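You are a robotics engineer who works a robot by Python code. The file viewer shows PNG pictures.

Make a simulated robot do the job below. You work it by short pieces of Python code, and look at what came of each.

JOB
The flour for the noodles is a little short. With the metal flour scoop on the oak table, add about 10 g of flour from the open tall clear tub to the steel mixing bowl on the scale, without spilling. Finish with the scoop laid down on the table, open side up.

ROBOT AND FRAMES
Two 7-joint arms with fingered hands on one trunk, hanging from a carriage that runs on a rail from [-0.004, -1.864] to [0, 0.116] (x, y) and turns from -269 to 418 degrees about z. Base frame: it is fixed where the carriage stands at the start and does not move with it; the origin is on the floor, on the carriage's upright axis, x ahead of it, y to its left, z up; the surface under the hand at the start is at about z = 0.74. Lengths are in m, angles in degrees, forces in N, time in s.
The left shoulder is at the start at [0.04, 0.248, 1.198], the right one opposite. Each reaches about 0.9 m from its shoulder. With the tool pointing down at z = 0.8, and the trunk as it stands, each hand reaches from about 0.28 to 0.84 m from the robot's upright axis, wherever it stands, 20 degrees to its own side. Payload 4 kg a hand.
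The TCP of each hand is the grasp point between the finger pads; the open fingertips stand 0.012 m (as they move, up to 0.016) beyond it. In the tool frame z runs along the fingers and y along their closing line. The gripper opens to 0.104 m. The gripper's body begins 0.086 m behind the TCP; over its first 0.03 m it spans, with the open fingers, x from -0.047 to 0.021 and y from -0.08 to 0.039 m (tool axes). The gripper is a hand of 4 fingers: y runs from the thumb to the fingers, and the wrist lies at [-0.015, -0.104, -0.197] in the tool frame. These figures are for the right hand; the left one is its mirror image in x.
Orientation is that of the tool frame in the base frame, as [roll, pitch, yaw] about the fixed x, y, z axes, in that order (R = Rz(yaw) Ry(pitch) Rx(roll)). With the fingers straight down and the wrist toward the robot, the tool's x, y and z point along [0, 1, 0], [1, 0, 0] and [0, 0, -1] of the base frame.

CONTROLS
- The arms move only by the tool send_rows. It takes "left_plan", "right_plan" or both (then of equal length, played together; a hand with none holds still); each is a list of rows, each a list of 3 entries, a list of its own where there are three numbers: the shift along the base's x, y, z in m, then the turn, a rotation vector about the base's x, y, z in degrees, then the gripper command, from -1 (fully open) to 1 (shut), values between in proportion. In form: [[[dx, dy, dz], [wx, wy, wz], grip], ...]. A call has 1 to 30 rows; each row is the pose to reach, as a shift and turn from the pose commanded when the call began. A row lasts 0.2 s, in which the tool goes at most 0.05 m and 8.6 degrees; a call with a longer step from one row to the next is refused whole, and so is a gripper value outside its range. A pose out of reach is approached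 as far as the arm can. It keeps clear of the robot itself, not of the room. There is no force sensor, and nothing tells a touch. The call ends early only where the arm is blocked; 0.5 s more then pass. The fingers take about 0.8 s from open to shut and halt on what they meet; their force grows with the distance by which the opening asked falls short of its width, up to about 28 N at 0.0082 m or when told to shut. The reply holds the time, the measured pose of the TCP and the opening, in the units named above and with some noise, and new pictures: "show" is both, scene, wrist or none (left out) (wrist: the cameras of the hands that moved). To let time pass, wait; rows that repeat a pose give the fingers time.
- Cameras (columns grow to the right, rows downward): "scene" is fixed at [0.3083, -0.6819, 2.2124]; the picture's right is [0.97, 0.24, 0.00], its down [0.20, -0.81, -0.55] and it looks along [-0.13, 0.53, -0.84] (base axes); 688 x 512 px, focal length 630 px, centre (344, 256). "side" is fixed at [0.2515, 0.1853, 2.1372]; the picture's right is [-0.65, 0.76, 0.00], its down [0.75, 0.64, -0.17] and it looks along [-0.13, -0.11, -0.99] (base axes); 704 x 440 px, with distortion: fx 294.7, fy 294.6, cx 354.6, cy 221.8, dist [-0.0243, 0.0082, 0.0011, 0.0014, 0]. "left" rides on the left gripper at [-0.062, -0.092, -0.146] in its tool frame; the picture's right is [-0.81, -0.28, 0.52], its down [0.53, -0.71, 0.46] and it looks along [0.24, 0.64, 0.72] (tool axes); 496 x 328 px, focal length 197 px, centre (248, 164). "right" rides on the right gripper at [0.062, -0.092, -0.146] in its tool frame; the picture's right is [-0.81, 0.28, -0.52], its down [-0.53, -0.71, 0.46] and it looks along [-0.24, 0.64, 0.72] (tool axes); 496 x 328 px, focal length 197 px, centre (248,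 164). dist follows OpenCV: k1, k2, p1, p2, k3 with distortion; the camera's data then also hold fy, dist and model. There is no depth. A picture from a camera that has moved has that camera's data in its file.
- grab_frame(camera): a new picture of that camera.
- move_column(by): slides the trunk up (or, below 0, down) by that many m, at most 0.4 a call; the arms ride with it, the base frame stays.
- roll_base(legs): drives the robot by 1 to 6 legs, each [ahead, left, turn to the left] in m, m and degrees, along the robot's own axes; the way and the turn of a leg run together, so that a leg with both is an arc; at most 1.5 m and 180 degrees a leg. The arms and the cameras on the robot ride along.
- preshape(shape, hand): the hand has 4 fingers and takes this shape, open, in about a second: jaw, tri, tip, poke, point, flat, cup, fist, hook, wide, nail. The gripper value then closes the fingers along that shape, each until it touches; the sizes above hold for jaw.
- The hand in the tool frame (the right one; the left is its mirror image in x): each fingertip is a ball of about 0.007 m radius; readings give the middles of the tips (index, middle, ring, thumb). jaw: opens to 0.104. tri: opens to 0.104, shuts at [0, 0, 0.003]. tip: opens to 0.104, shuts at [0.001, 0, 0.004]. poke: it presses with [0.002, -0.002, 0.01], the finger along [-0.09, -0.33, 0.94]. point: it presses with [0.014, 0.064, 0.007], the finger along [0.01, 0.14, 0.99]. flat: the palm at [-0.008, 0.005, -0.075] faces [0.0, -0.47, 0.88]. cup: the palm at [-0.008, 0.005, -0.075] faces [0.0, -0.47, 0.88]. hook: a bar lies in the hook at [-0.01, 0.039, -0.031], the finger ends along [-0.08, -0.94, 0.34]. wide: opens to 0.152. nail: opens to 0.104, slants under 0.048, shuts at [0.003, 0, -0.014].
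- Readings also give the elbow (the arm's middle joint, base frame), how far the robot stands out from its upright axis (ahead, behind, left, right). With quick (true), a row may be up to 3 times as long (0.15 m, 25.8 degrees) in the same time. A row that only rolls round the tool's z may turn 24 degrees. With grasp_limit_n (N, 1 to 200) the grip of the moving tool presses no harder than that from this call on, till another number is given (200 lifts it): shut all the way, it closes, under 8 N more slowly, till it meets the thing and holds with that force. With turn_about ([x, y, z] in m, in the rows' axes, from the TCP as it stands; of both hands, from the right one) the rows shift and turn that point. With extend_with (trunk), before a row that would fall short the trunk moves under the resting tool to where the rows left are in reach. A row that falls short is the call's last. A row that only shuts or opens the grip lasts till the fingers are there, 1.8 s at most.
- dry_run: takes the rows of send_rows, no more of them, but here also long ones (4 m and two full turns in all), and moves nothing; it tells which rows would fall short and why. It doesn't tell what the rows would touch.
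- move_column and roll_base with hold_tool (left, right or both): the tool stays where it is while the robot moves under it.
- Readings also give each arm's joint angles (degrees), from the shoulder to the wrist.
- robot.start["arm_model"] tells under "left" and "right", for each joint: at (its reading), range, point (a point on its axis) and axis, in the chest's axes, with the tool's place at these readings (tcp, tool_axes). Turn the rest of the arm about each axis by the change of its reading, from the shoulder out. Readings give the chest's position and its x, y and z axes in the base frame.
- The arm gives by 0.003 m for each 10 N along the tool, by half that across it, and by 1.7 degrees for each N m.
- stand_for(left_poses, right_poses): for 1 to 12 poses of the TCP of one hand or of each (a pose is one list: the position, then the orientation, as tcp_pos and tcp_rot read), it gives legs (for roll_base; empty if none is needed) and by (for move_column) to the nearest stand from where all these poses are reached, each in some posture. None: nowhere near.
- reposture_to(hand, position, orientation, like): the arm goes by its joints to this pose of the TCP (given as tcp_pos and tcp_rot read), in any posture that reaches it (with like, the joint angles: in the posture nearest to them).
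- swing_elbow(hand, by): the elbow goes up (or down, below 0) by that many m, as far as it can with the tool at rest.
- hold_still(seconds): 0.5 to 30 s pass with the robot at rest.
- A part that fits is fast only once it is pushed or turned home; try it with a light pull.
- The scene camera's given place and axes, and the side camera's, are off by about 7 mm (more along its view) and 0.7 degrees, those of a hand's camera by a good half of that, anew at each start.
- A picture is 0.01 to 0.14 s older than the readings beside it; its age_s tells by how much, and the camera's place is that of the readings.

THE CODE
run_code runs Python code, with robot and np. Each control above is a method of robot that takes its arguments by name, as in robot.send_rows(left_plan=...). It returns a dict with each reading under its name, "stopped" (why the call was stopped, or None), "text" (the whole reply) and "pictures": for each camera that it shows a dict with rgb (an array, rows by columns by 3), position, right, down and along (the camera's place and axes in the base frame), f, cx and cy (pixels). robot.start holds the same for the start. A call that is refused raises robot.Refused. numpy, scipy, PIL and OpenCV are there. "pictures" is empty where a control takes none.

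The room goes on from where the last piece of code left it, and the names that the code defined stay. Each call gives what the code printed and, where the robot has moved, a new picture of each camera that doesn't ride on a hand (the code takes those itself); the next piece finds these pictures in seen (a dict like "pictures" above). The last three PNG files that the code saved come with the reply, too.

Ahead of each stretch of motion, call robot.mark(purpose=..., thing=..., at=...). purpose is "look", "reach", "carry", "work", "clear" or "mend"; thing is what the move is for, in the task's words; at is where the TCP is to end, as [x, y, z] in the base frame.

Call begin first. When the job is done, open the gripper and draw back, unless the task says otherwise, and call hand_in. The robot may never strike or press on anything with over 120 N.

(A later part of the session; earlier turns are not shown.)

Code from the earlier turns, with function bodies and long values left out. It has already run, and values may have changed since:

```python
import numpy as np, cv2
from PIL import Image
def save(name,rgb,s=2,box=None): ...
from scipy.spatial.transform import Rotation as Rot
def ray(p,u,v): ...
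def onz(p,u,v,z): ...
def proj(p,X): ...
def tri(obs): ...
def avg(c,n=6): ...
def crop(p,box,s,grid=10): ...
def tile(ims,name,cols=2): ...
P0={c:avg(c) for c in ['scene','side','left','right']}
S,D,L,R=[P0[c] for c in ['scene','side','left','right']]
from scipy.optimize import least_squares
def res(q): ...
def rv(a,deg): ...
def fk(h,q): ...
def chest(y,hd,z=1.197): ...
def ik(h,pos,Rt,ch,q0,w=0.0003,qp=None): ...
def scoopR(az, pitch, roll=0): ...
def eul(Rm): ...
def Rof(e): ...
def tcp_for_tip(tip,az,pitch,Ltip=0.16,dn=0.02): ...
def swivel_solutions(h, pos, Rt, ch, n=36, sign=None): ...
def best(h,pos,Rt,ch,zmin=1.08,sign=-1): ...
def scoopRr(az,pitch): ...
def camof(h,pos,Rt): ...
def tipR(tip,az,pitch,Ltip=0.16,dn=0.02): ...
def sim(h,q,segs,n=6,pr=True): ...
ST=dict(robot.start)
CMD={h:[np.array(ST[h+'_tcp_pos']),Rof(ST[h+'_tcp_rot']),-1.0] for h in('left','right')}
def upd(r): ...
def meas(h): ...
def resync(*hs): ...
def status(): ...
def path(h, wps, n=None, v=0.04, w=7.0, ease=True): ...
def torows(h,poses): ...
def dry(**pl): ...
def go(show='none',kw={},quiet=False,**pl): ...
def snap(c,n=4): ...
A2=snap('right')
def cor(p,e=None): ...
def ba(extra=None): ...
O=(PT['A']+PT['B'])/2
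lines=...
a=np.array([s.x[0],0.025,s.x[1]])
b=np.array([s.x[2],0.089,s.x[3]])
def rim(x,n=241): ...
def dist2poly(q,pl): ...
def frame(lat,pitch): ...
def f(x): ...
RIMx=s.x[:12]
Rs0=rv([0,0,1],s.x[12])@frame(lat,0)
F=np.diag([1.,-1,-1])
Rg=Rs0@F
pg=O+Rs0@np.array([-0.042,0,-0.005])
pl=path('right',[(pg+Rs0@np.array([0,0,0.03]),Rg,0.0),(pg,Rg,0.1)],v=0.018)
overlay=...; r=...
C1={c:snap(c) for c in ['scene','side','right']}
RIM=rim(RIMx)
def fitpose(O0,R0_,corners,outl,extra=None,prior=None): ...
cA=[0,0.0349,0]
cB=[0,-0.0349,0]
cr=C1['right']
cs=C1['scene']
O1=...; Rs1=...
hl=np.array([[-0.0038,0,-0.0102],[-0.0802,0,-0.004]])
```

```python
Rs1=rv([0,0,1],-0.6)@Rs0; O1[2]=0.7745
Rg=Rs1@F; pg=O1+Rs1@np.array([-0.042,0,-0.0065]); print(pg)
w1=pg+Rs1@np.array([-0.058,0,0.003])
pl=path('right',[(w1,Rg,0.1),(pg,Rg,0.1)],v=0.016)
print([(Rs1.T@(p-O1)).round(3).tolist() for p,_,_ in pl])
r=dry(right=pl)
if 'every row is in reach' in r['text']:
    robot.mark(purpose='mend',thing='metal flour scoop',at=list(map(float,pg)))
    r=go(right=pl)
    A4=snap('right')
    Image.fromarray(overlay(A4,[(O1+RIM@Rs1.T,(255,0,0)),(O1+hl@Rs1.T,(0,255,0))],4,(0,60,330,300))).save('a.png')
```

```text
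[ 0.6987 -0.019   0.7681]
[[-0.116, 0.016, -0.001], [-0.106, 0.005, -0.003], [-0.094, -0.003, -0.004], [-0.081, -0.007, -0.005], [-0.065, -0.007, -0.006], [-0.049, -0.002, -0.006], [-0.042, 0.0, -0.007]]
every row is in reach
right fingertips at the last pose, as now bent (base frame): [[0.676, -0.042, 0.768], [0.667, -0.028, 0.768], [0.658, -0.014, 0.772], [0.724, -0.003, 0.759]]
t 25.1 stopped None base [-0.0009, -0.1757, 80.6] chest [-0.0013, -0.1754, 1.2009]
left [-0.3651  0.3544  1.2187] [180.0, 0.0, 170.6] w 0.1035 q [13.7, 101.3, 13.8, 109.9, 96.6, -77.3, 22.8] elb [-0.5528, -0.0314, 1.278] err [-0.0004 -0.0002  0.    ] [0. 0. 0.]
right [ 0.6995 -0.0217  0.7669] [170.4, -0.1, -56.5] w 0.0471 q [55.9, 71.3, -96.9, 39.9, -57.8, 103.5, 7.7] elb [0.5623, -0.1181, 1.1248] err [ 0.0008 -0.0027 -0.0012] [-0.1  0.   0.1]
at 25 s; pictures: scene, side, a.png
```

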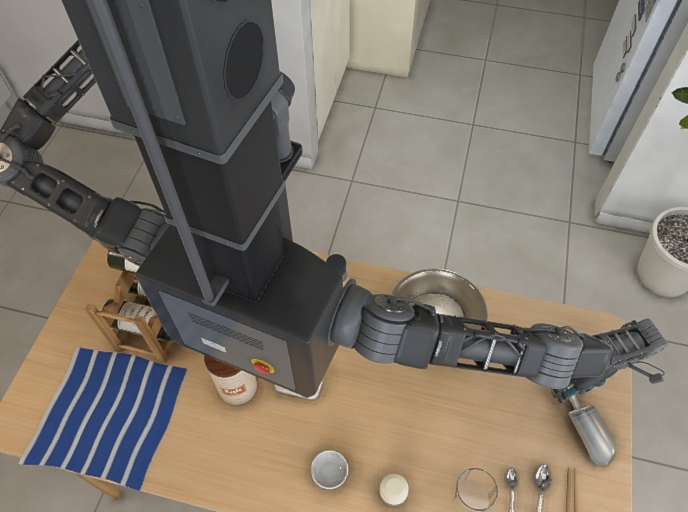

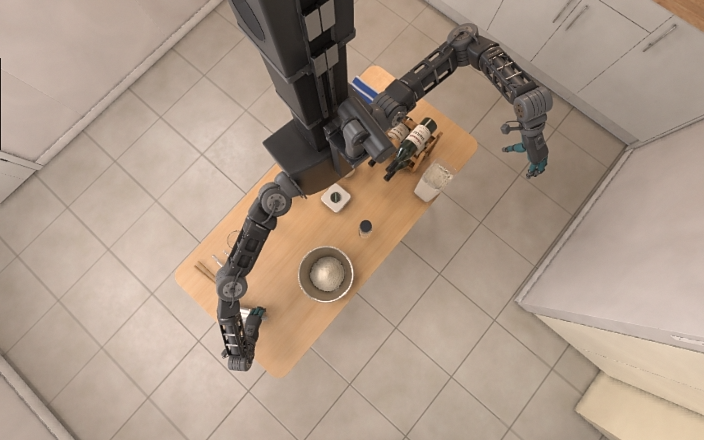

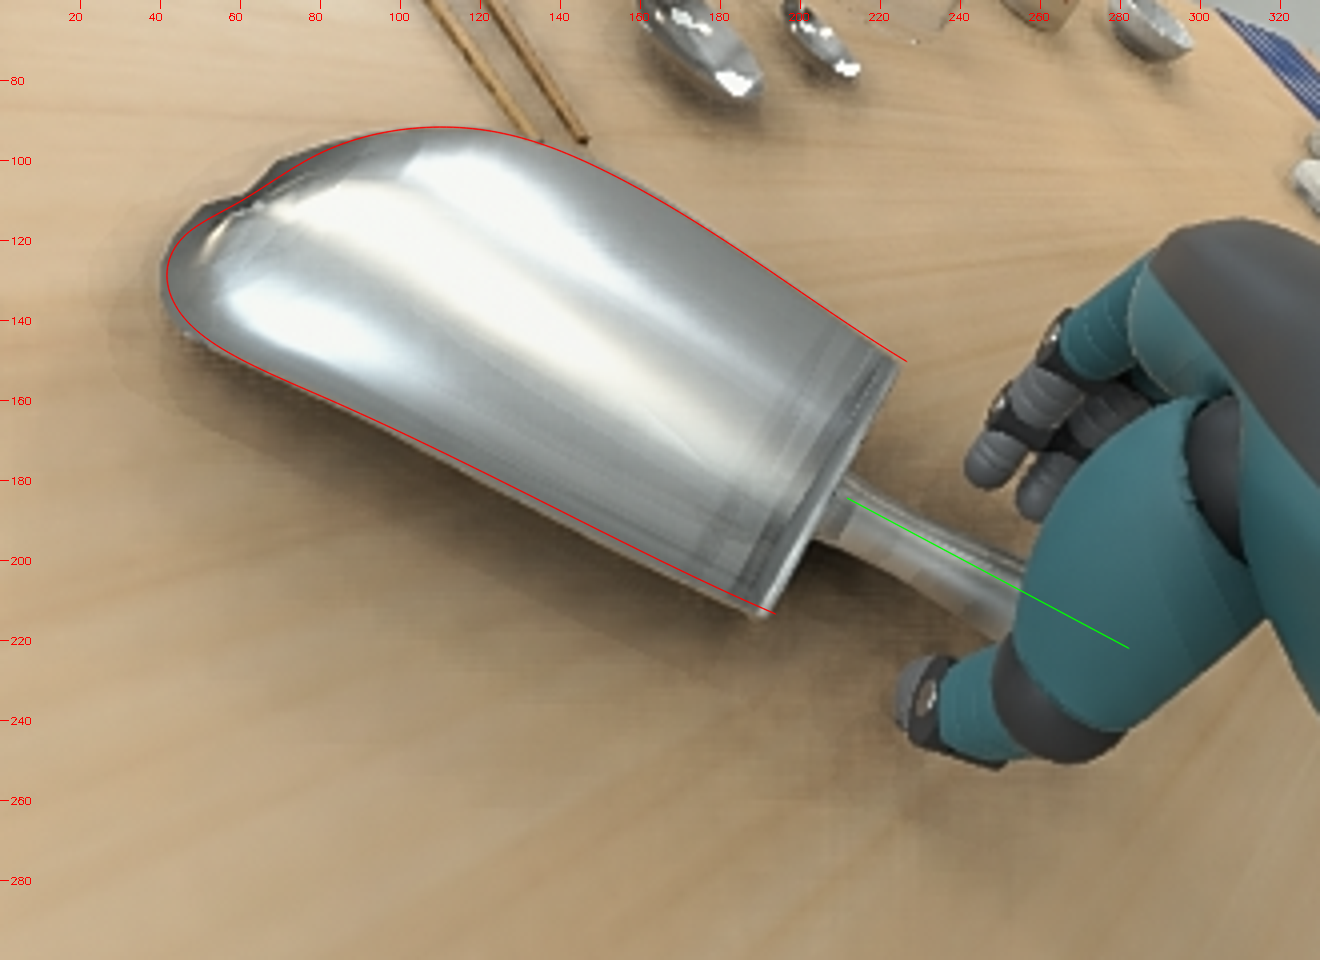

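```python
O1b,Rs1b=fitpose(O1,Rs1,[(cr,cA,(110.7,140)),(cr,cB,(163.7,94.3)),(cs,cA,(592.5,405)),(cs,cB,(569.3,412.3)),(A4,cA,(190.7,214.5)),(A4,cB,(225,151))],
 [(cr,[(140,76),(120,61),(100,47),(80,37),(60,31.5)]),(A4,[(200,134),(170,114),(140,97),(110,91.3),(90,94),(40,129),(45,142)])])
print(O1b,eul(Rs1b))
lines2=[(p,l,O,Rs0) for p,l in lines]+[(cr,[(143,126),(180,146),(215,164.5)],O1b,Rs1b),(A4,[(209,186.5),(252,209.5)],O1b,Rs1b),(cs,[(578.7,407.5),(564,380)],O1b,Rs1b)]
def f(x):
    o=[]
    for p,l,Oo,Rs in lines2:
        pa,pb=proj(cor(p),Oo+np.array([[0,x[0],x[1]],[-0.08,x[2],x[3]]])@Rs.T); n=np.array([-(pb-pa)[1],(pb-pa)[0]]); n/=np.linalg.norm(n)
        o+=[(np.array(q)-pa)@n for q in l]
    return o
s=least_squares(f,[0,-0.01,0,-0.005]); print(s.x,s.fun.round(1))
hl=np.array([[0,s.x[0],s.x[1]],[-0.08,s.x[2],s.x[3]]])
p,Rm=meas('right'); print('handle in tool',(O1b+hl@Rs1b.T-p)@Rm)
```

```text
res [-0.7  0.2 -0.3 -1.2  0.4  0.4  0.1  0.5  1.3  0.4  0.9 -0.5 -0.9 -1.6 -2.2 -1.   1.3  0.6  0.6 -0.4  0.6  0.7 -0.5 -0.7]
[ 0.7235 -0.0534  0.7734] [-11.4326  -0.4807 -56.3339]
[ 0.001  -0.0124  0.0005 -0.0041] [-1.  -0.7 -0.4 -1.   0.6 -0.5 -0.6  0.6 -0.4  0.7  0.7  0.4  0.1 -0.5  0.1  0.9  1.3  0.8]
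handle in tool [[ 0.0397 -0.002   0.0057]
 [-0.0403 -0.0017 -0.002 ]]
at 25 s; pictures: none, as the robot has not moved
```

```python
robot.mark(purpose='reach',thing='metal flour scoop',at=list(map(float,CMD['right'][0])))
p,Rm,_=CMD['right']
pc=p+Rm@np.array([0,-0.0015,0])
r=go(right=[(pc,Rm,0.4),(pc,Rm,0.65),(pc,Rm,1.0),(pc,Rm,1.0)])
print(ST['right_fingertips'])
A5=snap('right')
Image.fromarray(overlay(A5,[(O1b+RIM@Rs1b.T,(255,0,0)),(O1b+hl@Rs1b.T,(0,255,0))],4,(0,60,330,300))).save('a.png')
```

```text
t 27.1 stopped None base [-0.0009, -0.1757, 80.6] chest [-0.0013, -0.1754, 1.2009]
left [-0.3651  0.3544  1.2187] [180.0, 0.0, 170.6] w 0.1035 q [13.7, 101.3, 13.8, 109.9, 96.6, -77.3, 22.8] elb [-0.5528, -0.0314, 1.278] err [-0.0004 -0.0002  0.    ] [0. 0. 0.]
right [ 0.6999 -0.0208  0.7662] [170.5, -0.2, -56.5] w 0.0152 q [55.8, 70.7, -96.9, 39.1, -57.9, 103.6, 7.4] elb [0.5608, -0.1156, 1.1231] err [-0.     -0.0027 -0.0016] [-0.2 -0.1  0.1]
[[0.0038, 0.0143, 0.0028], [-0.0125, 0.0137, 0.0032], [-0.0271, 0.0129, -0.0012], [0.0017, -0.0126, 0.0024]]
at 27 s; pictures: scene, side, a.png
```

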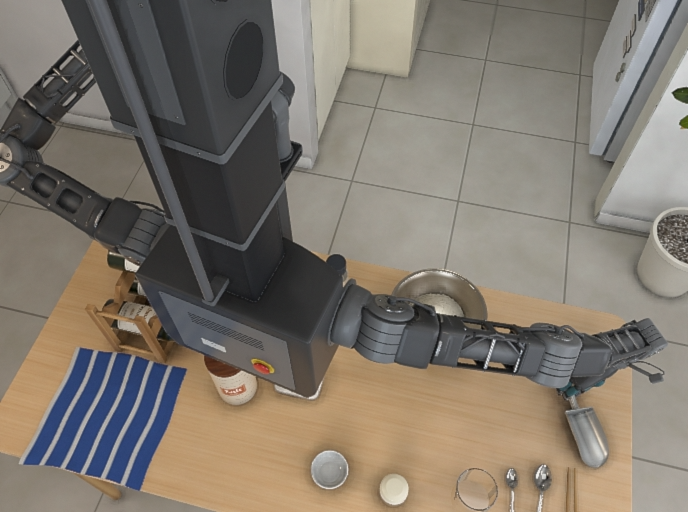

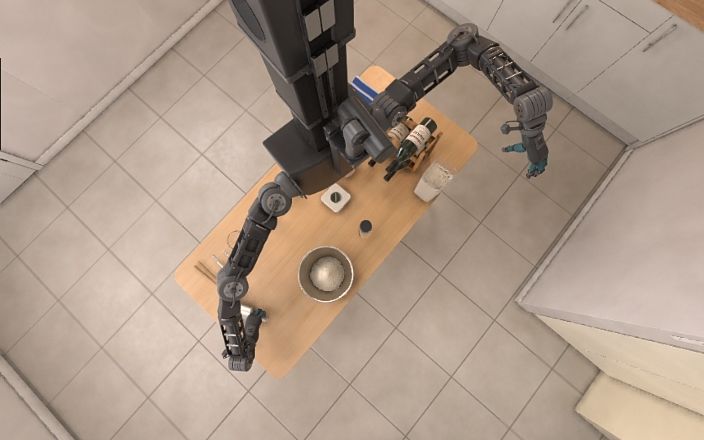

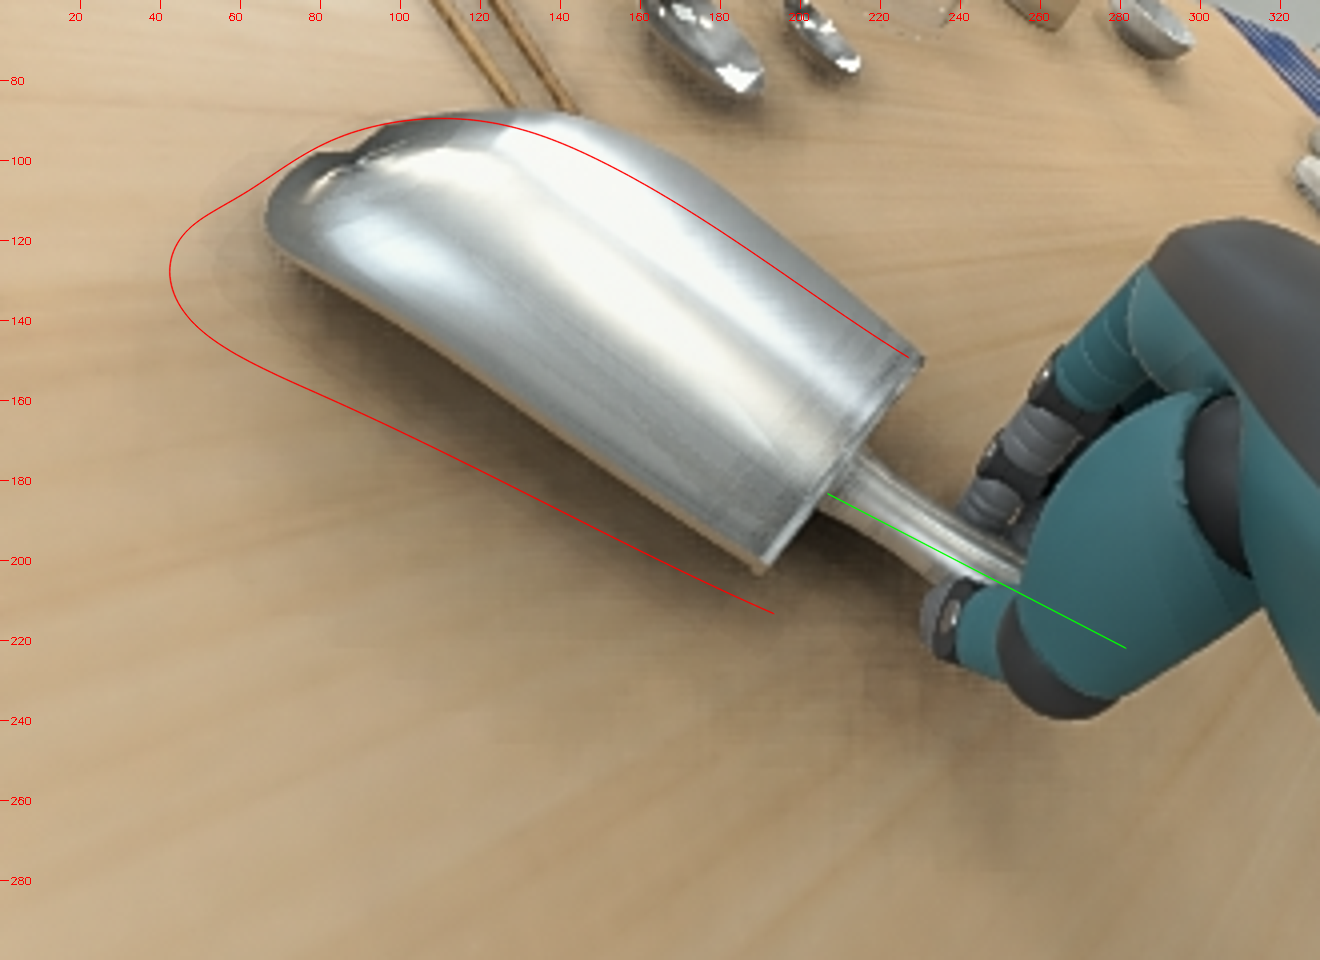

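```python
def enh(p,box,s,grid=10,lo=1,hi=99):
    q=dict(p); a=p['rgb'].astype(float); sub=a[box[1]:box[3],box[0]:box[2]]
    l,h=np.percentile(sub,lo),np.percentile(sub,hi); q['rgb']=np.clip((a-l)/(h-l)*255,0,255).astype(np.uint8); return crop(q,box,s,grid)
D2=snap('side',16); L2=snap('left',16)
tile([enh(S,(175,168,245,238),10,10,30,99),enh(D2,(408,150,463,205),12.7,10,8,99),enh(L2,(392,245,496,328),6.7),enh(A2,(430,75,496,135),10.5,10,15,99)],'a.png')
```

```text
at 27 s; pictures: a.png
```

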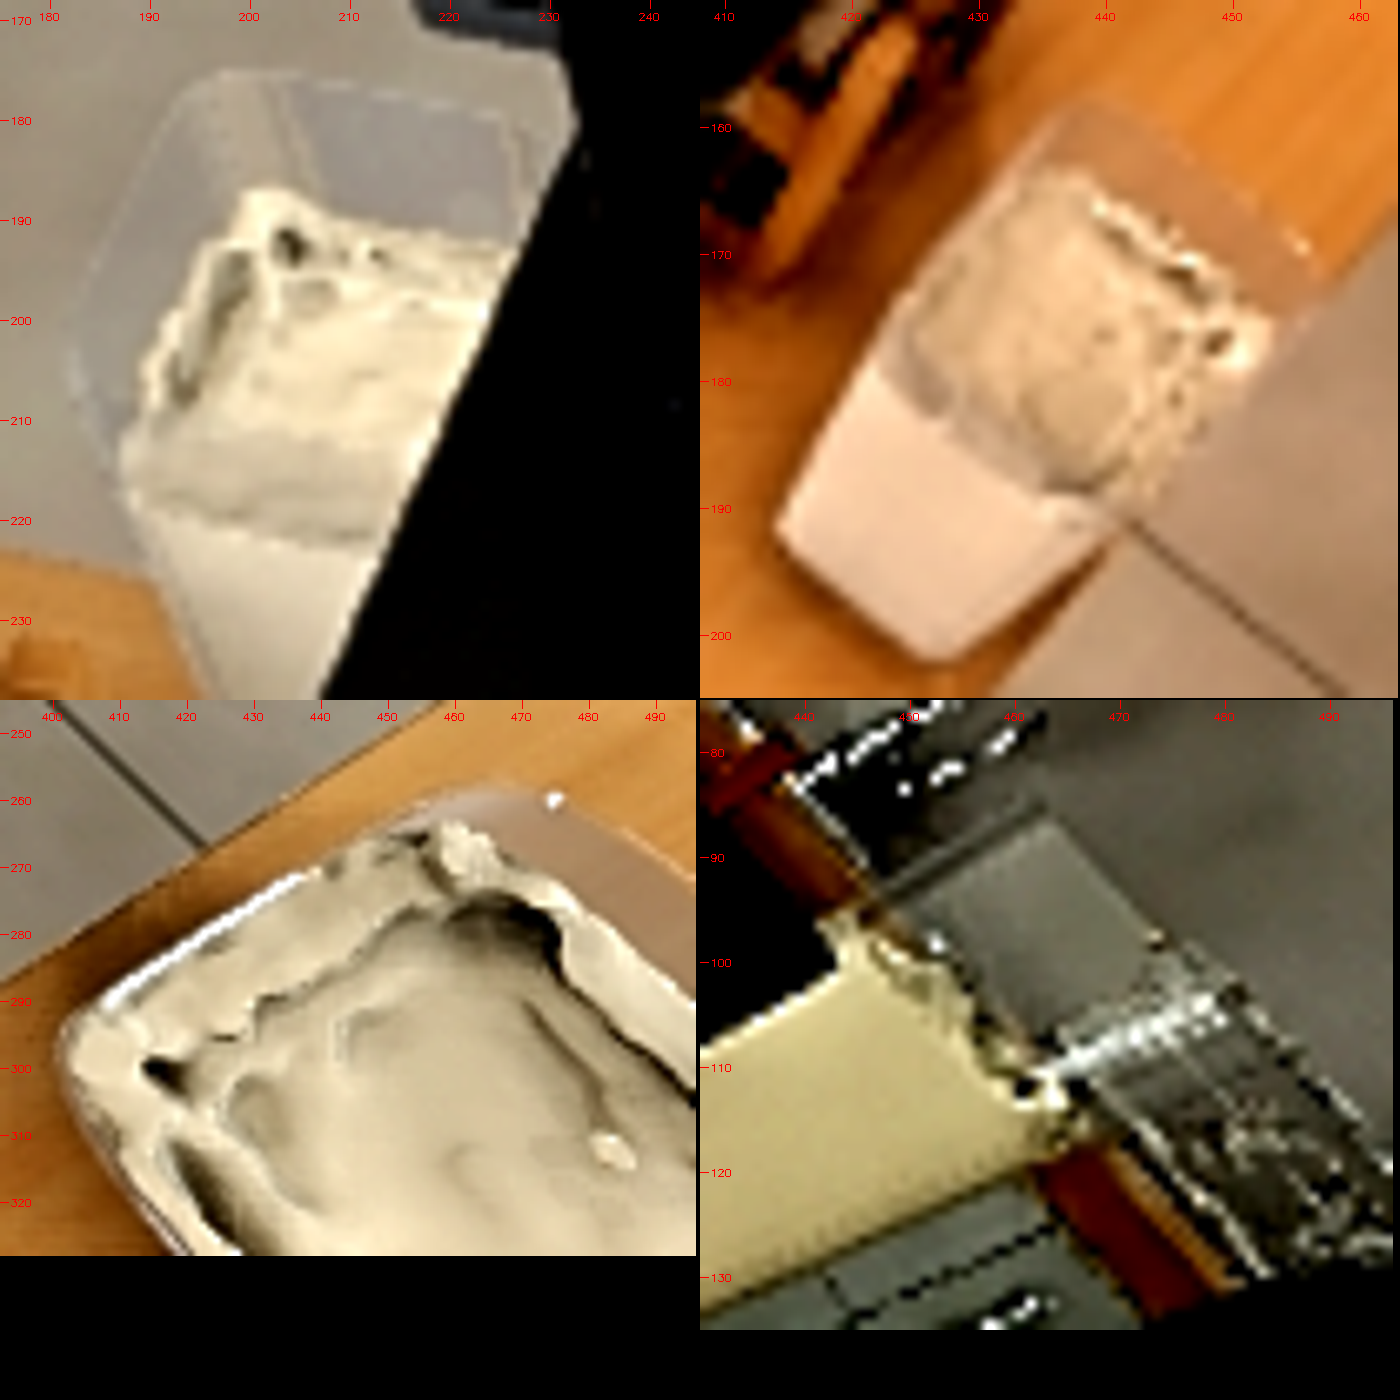

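```python
def rsq(cx,cy,z,yaw,a,b,r,n=8):
    pts=[]
    for k,(sx,sy) in enumerate([(1,1),(-1,1),(-1,-1),(1,-1)]):
        for t in np.linspace(0,90,n)+90*k: pts.append([sx*(a-r)+r*np.cos(np.radians(t)),sy*(b-r)+r*np.sin(np.radians(t)),0])
    pts.append(pts[0]); return np.array(pts)@rv([0,0,1],yaw).T+[cx,cy,z]
tubobs=[(S,[(183.3,196.5),(187,188),(191.5,179.5),(194.5,176),(199,174.7),(210,176.7),(222,178.8),(227,180),(181.6,202),(183.5,207),(187,209.5),(200,211.5),(215,213.3)]),
(D2,[(435,160),(439,157.7),(442,158.7),(449,164),(455.5,169.3),(457.3,173),(455,177),(450,182.5),(445,188),(440,189),(434,186),(428,181.5),(424,175),(430,166)]),
(L2,[(407,290.5),(422,280),(438,270),(455,260.3),(466,257.5),(475,259.3),(486,265.5),(495,272),(400.7,298),(403,306),(410,316),(418,327)]),
(A2,[(463,86.5),(470,93.5),(477,101.5)])]
def f(x):
    X=rsq(*x); o=[]
    for p,l in tubobs:
        pl=proj(cor(p),X); o+=[dist2poly(np.array(q),pl) for q in l]
    return o
s=least_squares(f,[-0.265,0.19,0.995,0,0.054,0.054,0.018],x_scale=[.01,.01,.01,5,.01,.01,.01],loss='soft_l1'); TUB=s.x; print(TUB,s.fun.round(1))
print('speck',tri([(cor(L2),483.5,312),(cor(D2),440,176.3)]))
print('flour edge -x-y',tri([(cor(S),188,212),(cor(D2),436,164)]),'-x+y',tri([(cor(S),202,188),(cor(D2),452,177),(cor(L2),406,297)]))
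for v in [(445,97),(462,114)]:
    o,d=ray(cor(A2),*v); print(o+d*(-0.215-o[0])/d[0])
print('base',[onz(cor(D2),u,v,0.742) for u,v in [(414,192),(420,197.5),(426.5,202)]])
tile([overlay(p,[(rsq(*TUB),(255,0,0)),(rsq(TUB[0],TUB[1],0.945,TUB[3],TUB[4]-.004,TUB[5]-.004,TUB[6]),(0,255,0))],s_,b_) for p,b_,s_ in [(S,(175,168,245,238),10),(D2,(408,150,463,205),12.7),(L2,(392,245,496,328),6.7),(A2,(430,75,496,135),10.5)]],'a.png')
```

```text
[-0.2637  0.1871  0.9951 -0.2087  0.0538  0.0536  0.0183] [-0.4  0.1 -0.1  0.1  0.1 -0.   0.3  0.1 -1.2 -0.1  1.5  0.8 -0.  -0.6 -0.7 -0.4 -0.3 -0.4  0.   0.3 -0.  -0.2  0.3  1.5  1.8 -0.  -0.7 -0.4  0.4  0.2 -0.8
 -0.4 -0.2 -0.3  0.2  1.2  0.1 -0.2  0.7 -0.6 -1.1 -0.9]
speck (array([-0.2517,  0.1933,  0.9942]), [0.0007, 0.0007])
flour edge -x-y (array([-0.3035,  0.1483,  0.9552]), [0.0028, 0.0028]) -x+y (array([-0.3032,  0.2343,  0.9486]), [0.0007, 0.0012, 0.001])
[-0.215   0.1397  0.9476]
[-0.215   0.2186  0.9513]
base [array([-0.2168,  0.1489,  0.742 ]), array([-0.2142,  0.1883,  0.742 ]), array([-0.2171,  0.2263,  0.742 ])]
at 27 s; pictures: a.png
```

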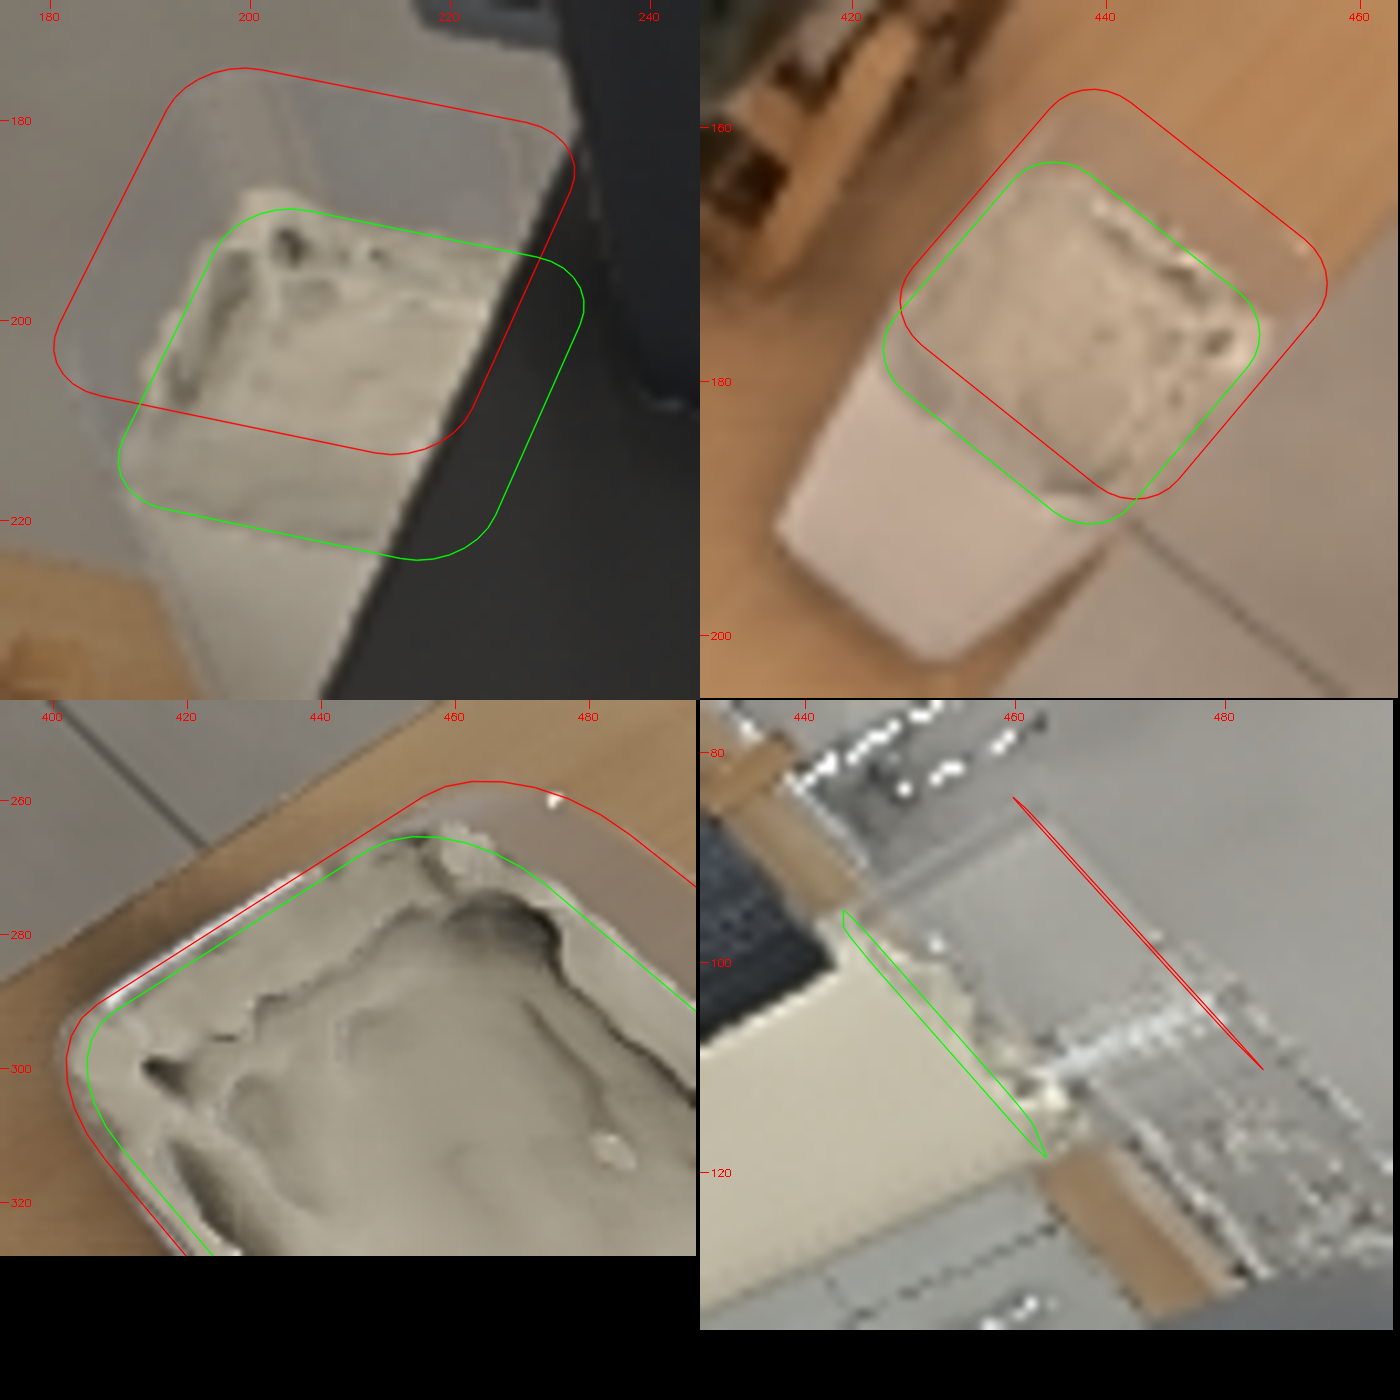

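```python
p,Rm,_=CMD['right']
pl=path('right',[(p+[-0.012,0.0,0.05],rv(Rs1[:,0],6)@Rm,1.0)],v=0.018)
r=dry(right=pl)
robot.mark(purpose='carry',thing='metal flour scoop',at=list(map(float,pl[-1][0])))
r=go(right=pl); print(ST['right_fingertips'])
E1={c:snap(c) for c in ['scene','side','right']}
Image.fromarray(crop(E1['right'],(40,60,280,240),6,10)).save('a.png')
tile([crop(E1['scene'],(545,370,645,480),7),crop(E1['side'],(205,285,275,345),10)],'b.png')
```

```text
every row is in reach
right fingertips at the last pose, as now bent (base frame): [[0.678, -0.029, 0.815], [0.67, -0.017, 0.815], [0.663, -0.003, 0.819], [0.7, -0.013, 0.814]]
t 28.4 stopped None base [-0.0009, -0.1757, 80.6] chest [-0.0014, -0.1754, 1.2009]
left [-0.3652  0.3545  1.2188] [180.0, 0.0, 170.6] w 0.1035 q [13.8, 101.3, 13.8, 109.9, 96.6, -77.3, 22.8] elb [-0.5528, -0.0314, 1.278] err [-0.0005 -0.0001  0.0001] [0. 0. 0.]
right [ 0.6866 -0.0179  0.816 ] [176.7, 0.1, -56.5] w 0.0143 q [61.6, 85.5, -93.6, 63.6, -62.6, 98.6, 19.1] elb [0.5756, -0.1781, 1.1754] err [-0.0013  0.0002 -0.0018] [ 0.2 -0.1  0.1]
[[0.0008, 0.0149, 0.003], [-0.011, 0.015, 0.003], [-0.0267, 0.0122, -0.0012], [0.0017, -0.0129, 0.0024]]
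at 28 s; pictures: scene, side, a.png, b.png
```

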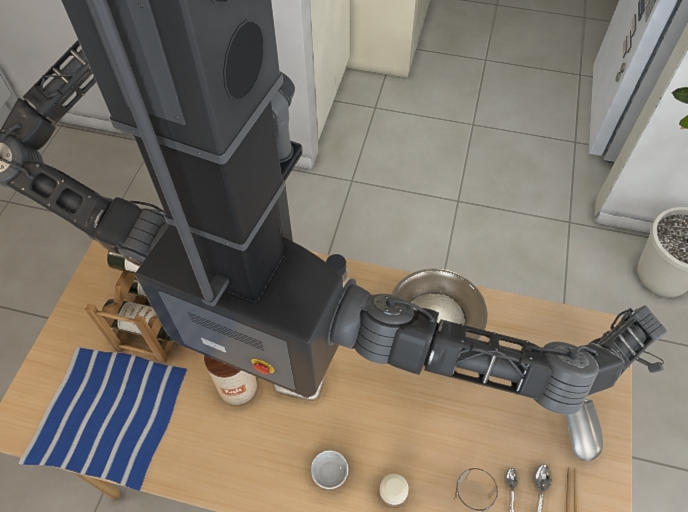

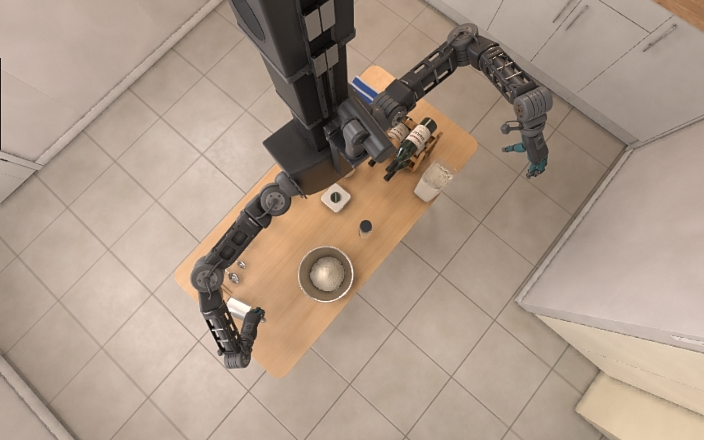

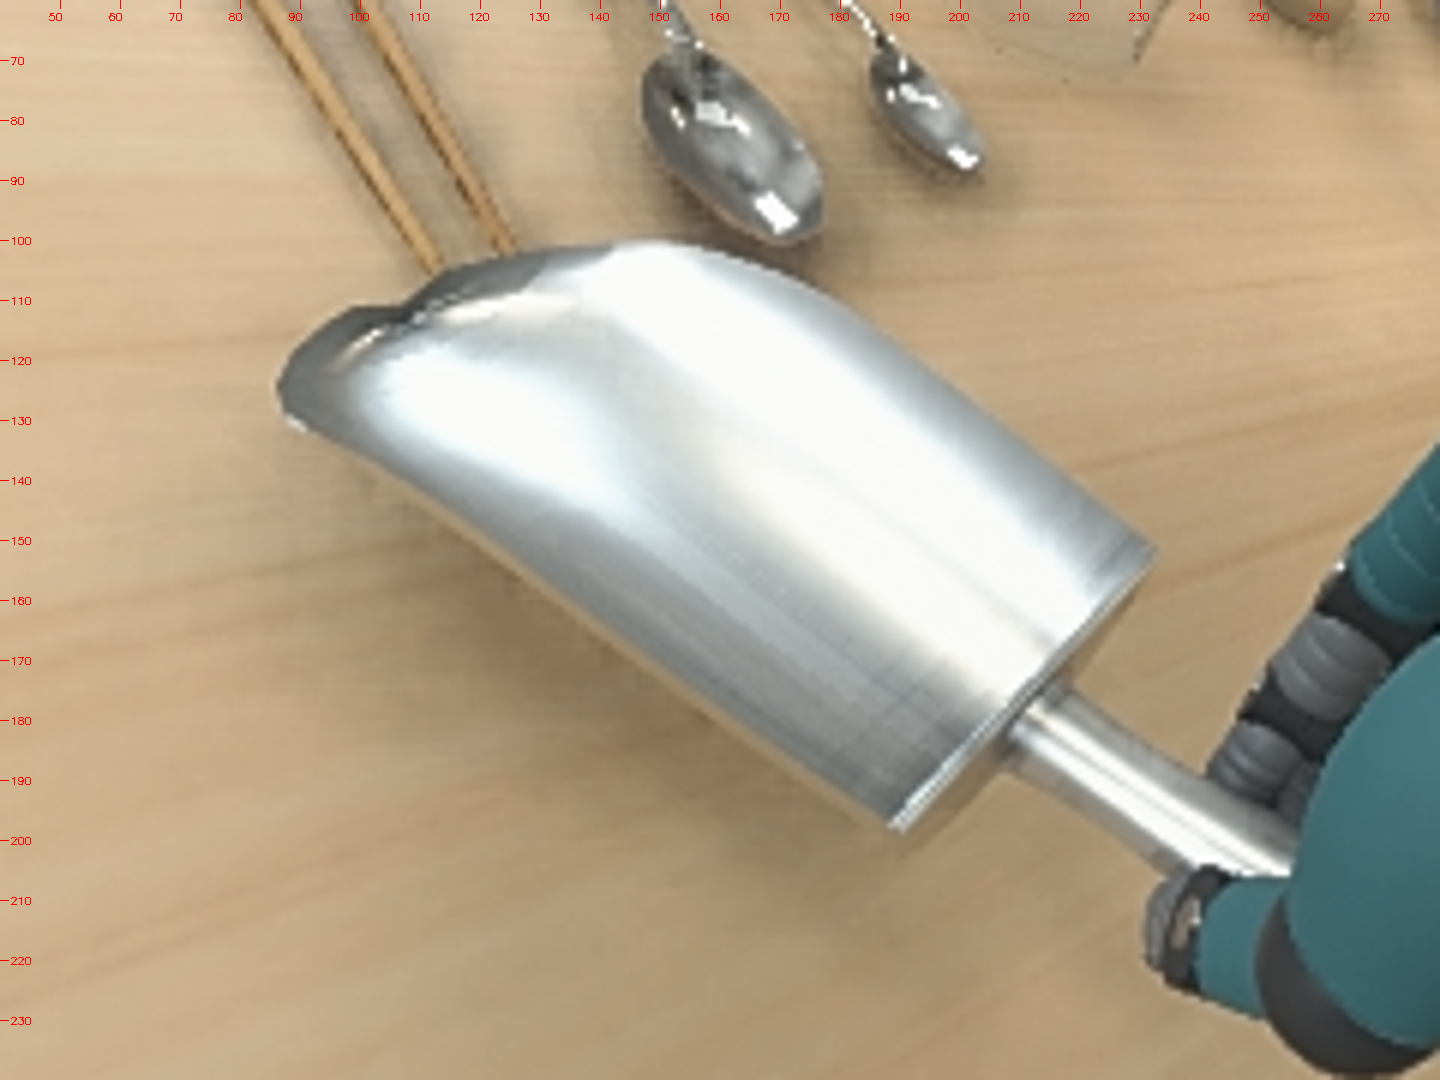

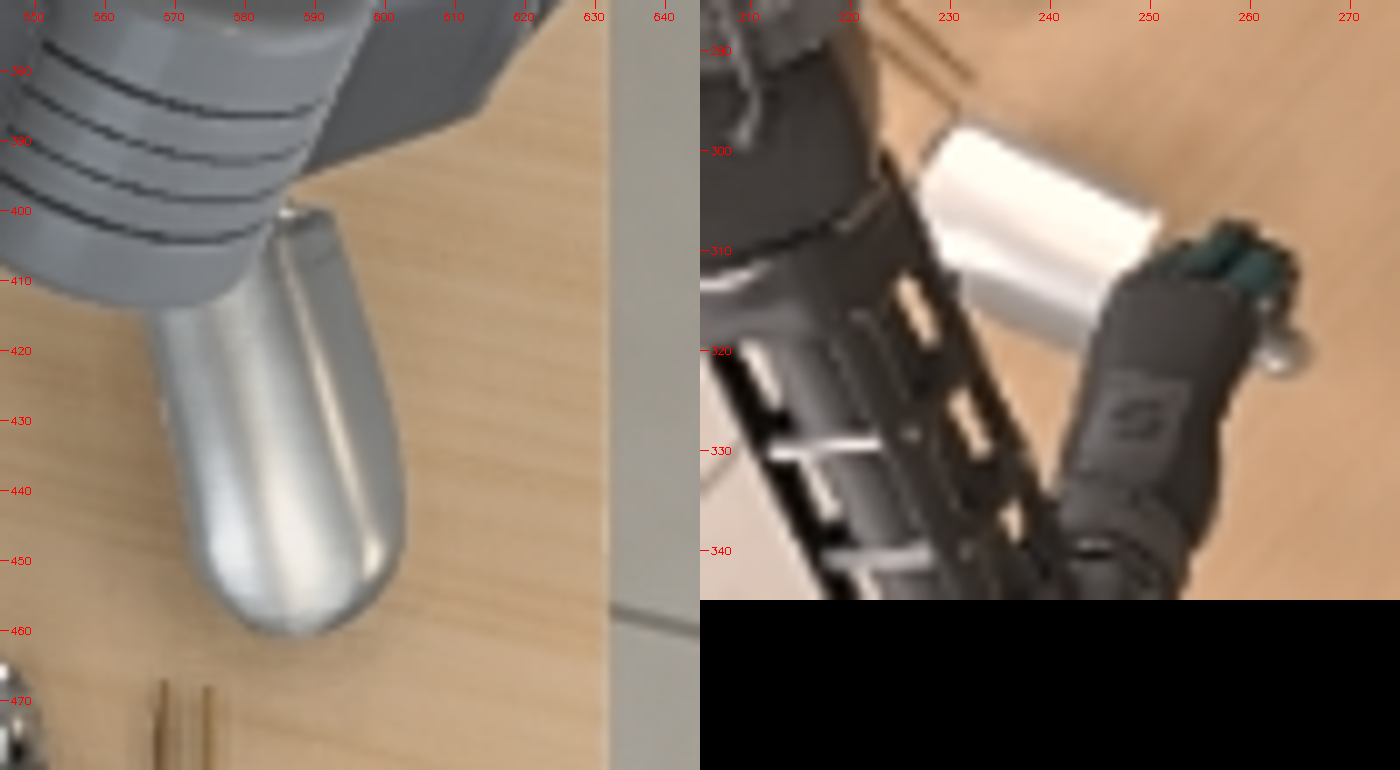

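```python
er,es,ed=E1['right'],E1['scene'],E1['side']
p,Rm=meas('right')
O2,Rs2=fitpose(p+Rm@np.array([0.04,0.005,0]),Rm@F,[(er,cA,(189.3,198.3)),(er,cB,(232.7,151)),(es,cA,(592.3,400)),(ed,cB,(251.2,306.4))],
 [(er,[(210,132),(190,116),(170,104.3),(150,100),(130,101.5),(115,104.5),(100,111),(91,116.5),(86.3,124),(90,131),(120,147.5),(160,176)]),
  (es,[(597,415),(601,429),(602.8,440),(601.5,449),(597,456),(592,459.7),(587,461),(580,459),(574,451),(570,435),(567,420)]),(ed,[(242,301.7),(234,297.5),(229,298.7),(227,302)])])
def inhand(Oo,Rs):
    p,Rm=meas('right'); Oh=Rm.T@(Oo-p); Rh=Rm.T@Rs
    print('O in tool',Oh,'rot (roll,pitch,yaw of scoop vs nominal)',eul(F@Rh).round(1),'tip',Oh+Rh@RIM[120],'handle',Oh+hl@Rh.T); return Oh,Rh
print(O2,eul(Rs2)); OH,RH=inhand(O2,Rs2)
Image.fromarray(overlay(er,[(O2+RIM@Rs2.T,(255,0,0)),(O2+hl@Rs2.T,(0,255,0))],5,(40,60,280,240))).save('a.png')
```

```text
res [ 0.4 -0.9  1.2 -0.4  0.1 -0.3 -0.4 -0.8 -0.5 -1.2 -0.8  1.   1.3 -1.3 -1.1  0.9 -0.5 -1.4  1.1  1.  -0.1 -0.2  0.1  0.8  0.8  0.2 -0.  -0.5  0.1 -0.2  0.
  0.4  0.3  0.7  0.3]
[ 0.702  -0.0563  0.8196] [ -2.5053   8.0652 -69.8068]
O in tool [ 0.0405  0.0086 -0.0032] rot (roll,pitch,yaw of scoop vs nominal) [  0.8   8.7 -12.8] tip [0.1606 0.0355 0.0439] handle [[ 0.0389  0.007   0.009 ]
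 [-0.0371 -0.0097 -0.0113]]
at 28 s; pictures: a.png
```

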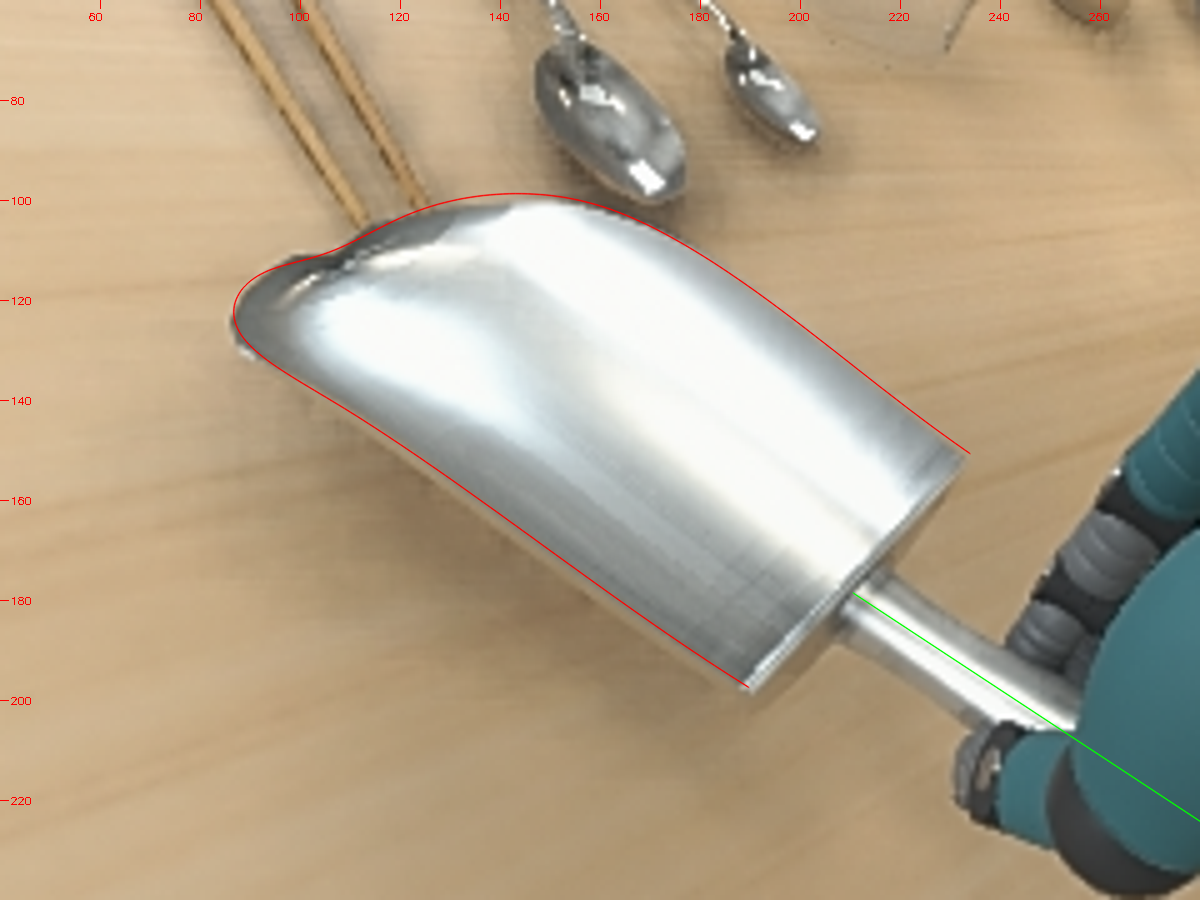

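```python
r=robot.hold_still(seconds=1.5); upd(r); print(ST['right_fingertips'],ST['right_gripper_width'],ST['time'])
e2=snap('right')
Image.fromarray(overlay(e2,[(O2+RIM@Rs2.T,(255,0,0)),(O2+hl@Rs2.T,(0,255,0))],5,(40,60,280,240))).save('a.png')
def gray(p): return cv2.cvtColor(p['rgb'],cv2.COLOR_RGB2GRAY)
def track(pa,pb,pts):
    a=np.array(pts,np.float32).reshape(-1,1,2)-0.5
    b,st,_=cv2.calcOpticalFlowPyrLK(gray(pa),gray(pb),a,None,winSize=(11,11),maxLevel=1); return (b-a).reshape(-1,2)
print(track(er,e2,[(189.3,198.3),(232.7,151),(108,111),(88,128)]))
```

```text
[[0.0087, 0.0099, 0.0032], [-0.0113, 0.0135, 0.0041], [-0.0279, 0.0159, 0.0012], [-0.0047, -0.0138, 0.002]] 0.0126 29.9
[[  48.2011 -139.1196]
 [ -12.6005    5.0165]
 [   9.4804    0.4091]
 [  13.3242  -50.7805]]
at 30 s; pictures: scene, side, a.png
```

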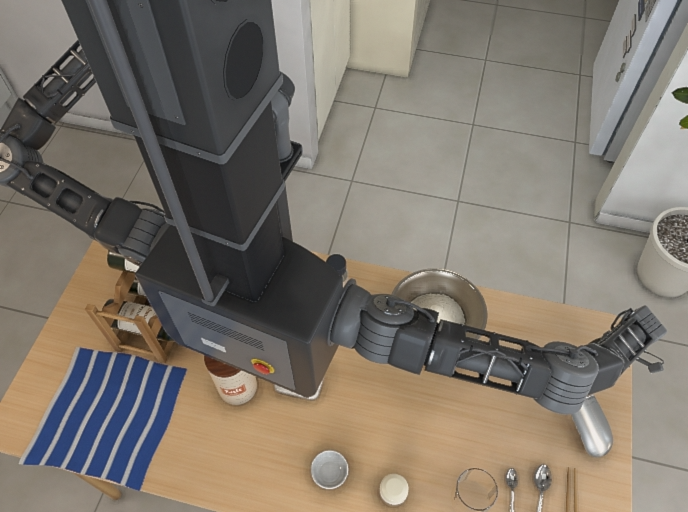

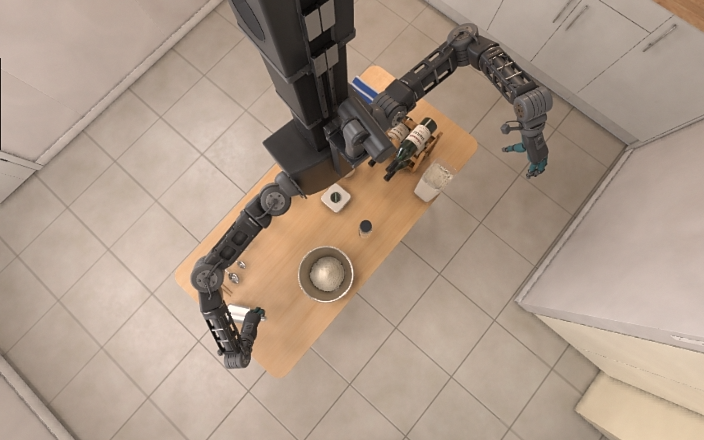

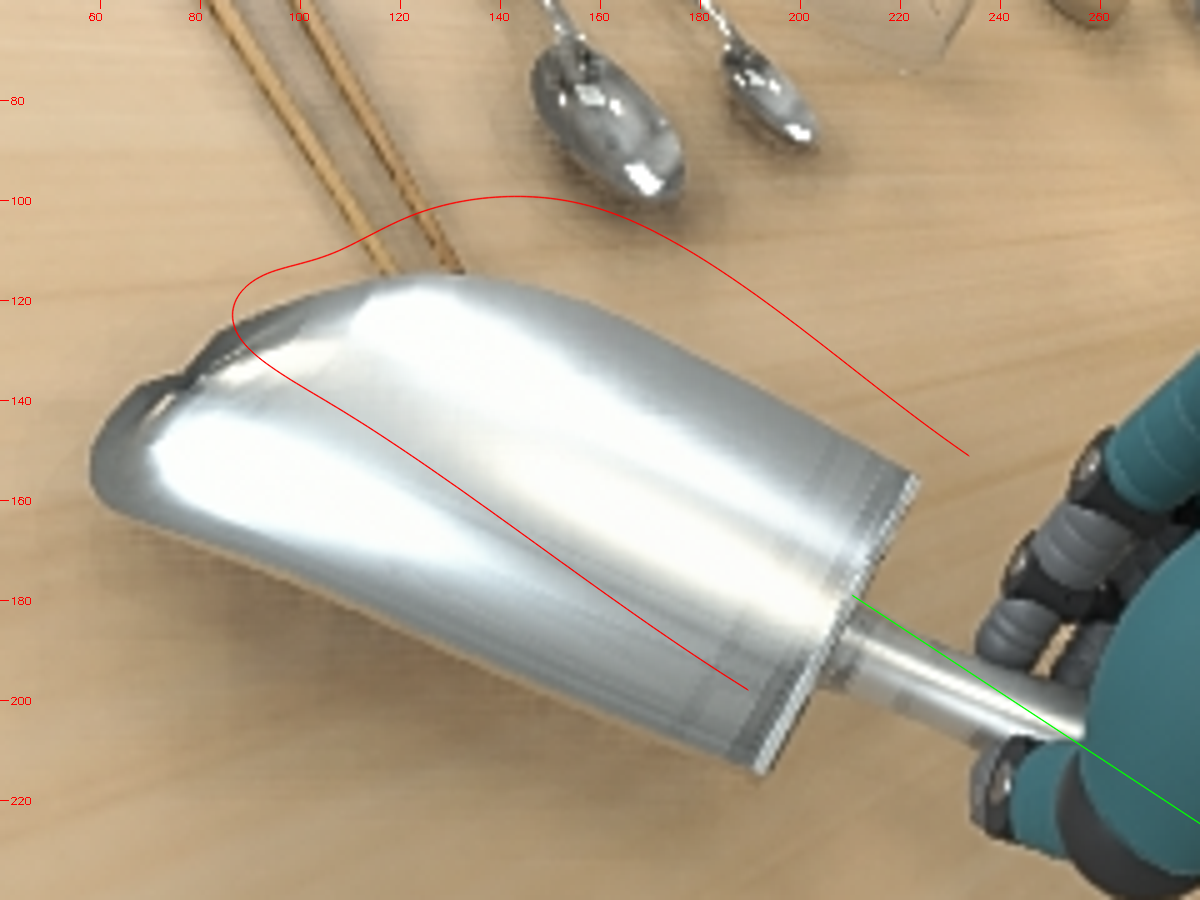

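```python
seq=[e2]
for i in range(3):
    r=robot.hold_still(seconds=0.6); upd(r); print(ST['time'],ST['right_fingertips'],ST['right_gripper_width'])
    seq.append(snap('right',2)); print(track(seq[-2],seq[-1],[(192,214.5),(223.5,155),(77,135),(60,158)]).round(1).tolist())
tile([crop(p,(40,80,280,240),3,20) for p in seq],'a.png')
```

```text
30.5 [[0.0058, 0.0066, 0.0027], [-0.0118, 0.0079, 0.0004], [-0.0281, 0.0093, -0.0004], [-0.0021, 0.0037, -0.0058]] 0.0123
[[-12.899999618530273, 38.5], [-5.599999904632568, 18.899999618530273], [-58.900001525878906, 60.29999923706055], [16.5, -104.5]]
31.4 [[0.0054, 0.0046, 0.0036], [-0.011, 0.0023, 0.0027], [-0.0276, 0.0036, -0.0006], [-0.002, -0.0033, 0.0013]] 0.0
[[-5.699999809265137, 0.4000000059604645], [325.70001220703125, -125.0], [2.5, 7.800000190734863], [10.600000381469727, -1.7999999523162842]]
32.2 [[0.006, 0.0052, 0.0046], [-0.0086, 0.0034, 0.0031], [-0.0276, 0.0036, -0.0006], [-0.0005, 0.0002, -0.0001]] 0.0
[[-0.30000001192092896, 0.20000000298023224], [0.4000000059604645, 0.800000011920929], [12.100000381469727, -3.4000000953674316], [2.5, -0.10000000149011612]]
at 32 s; pictures: scene, side, a.png
```

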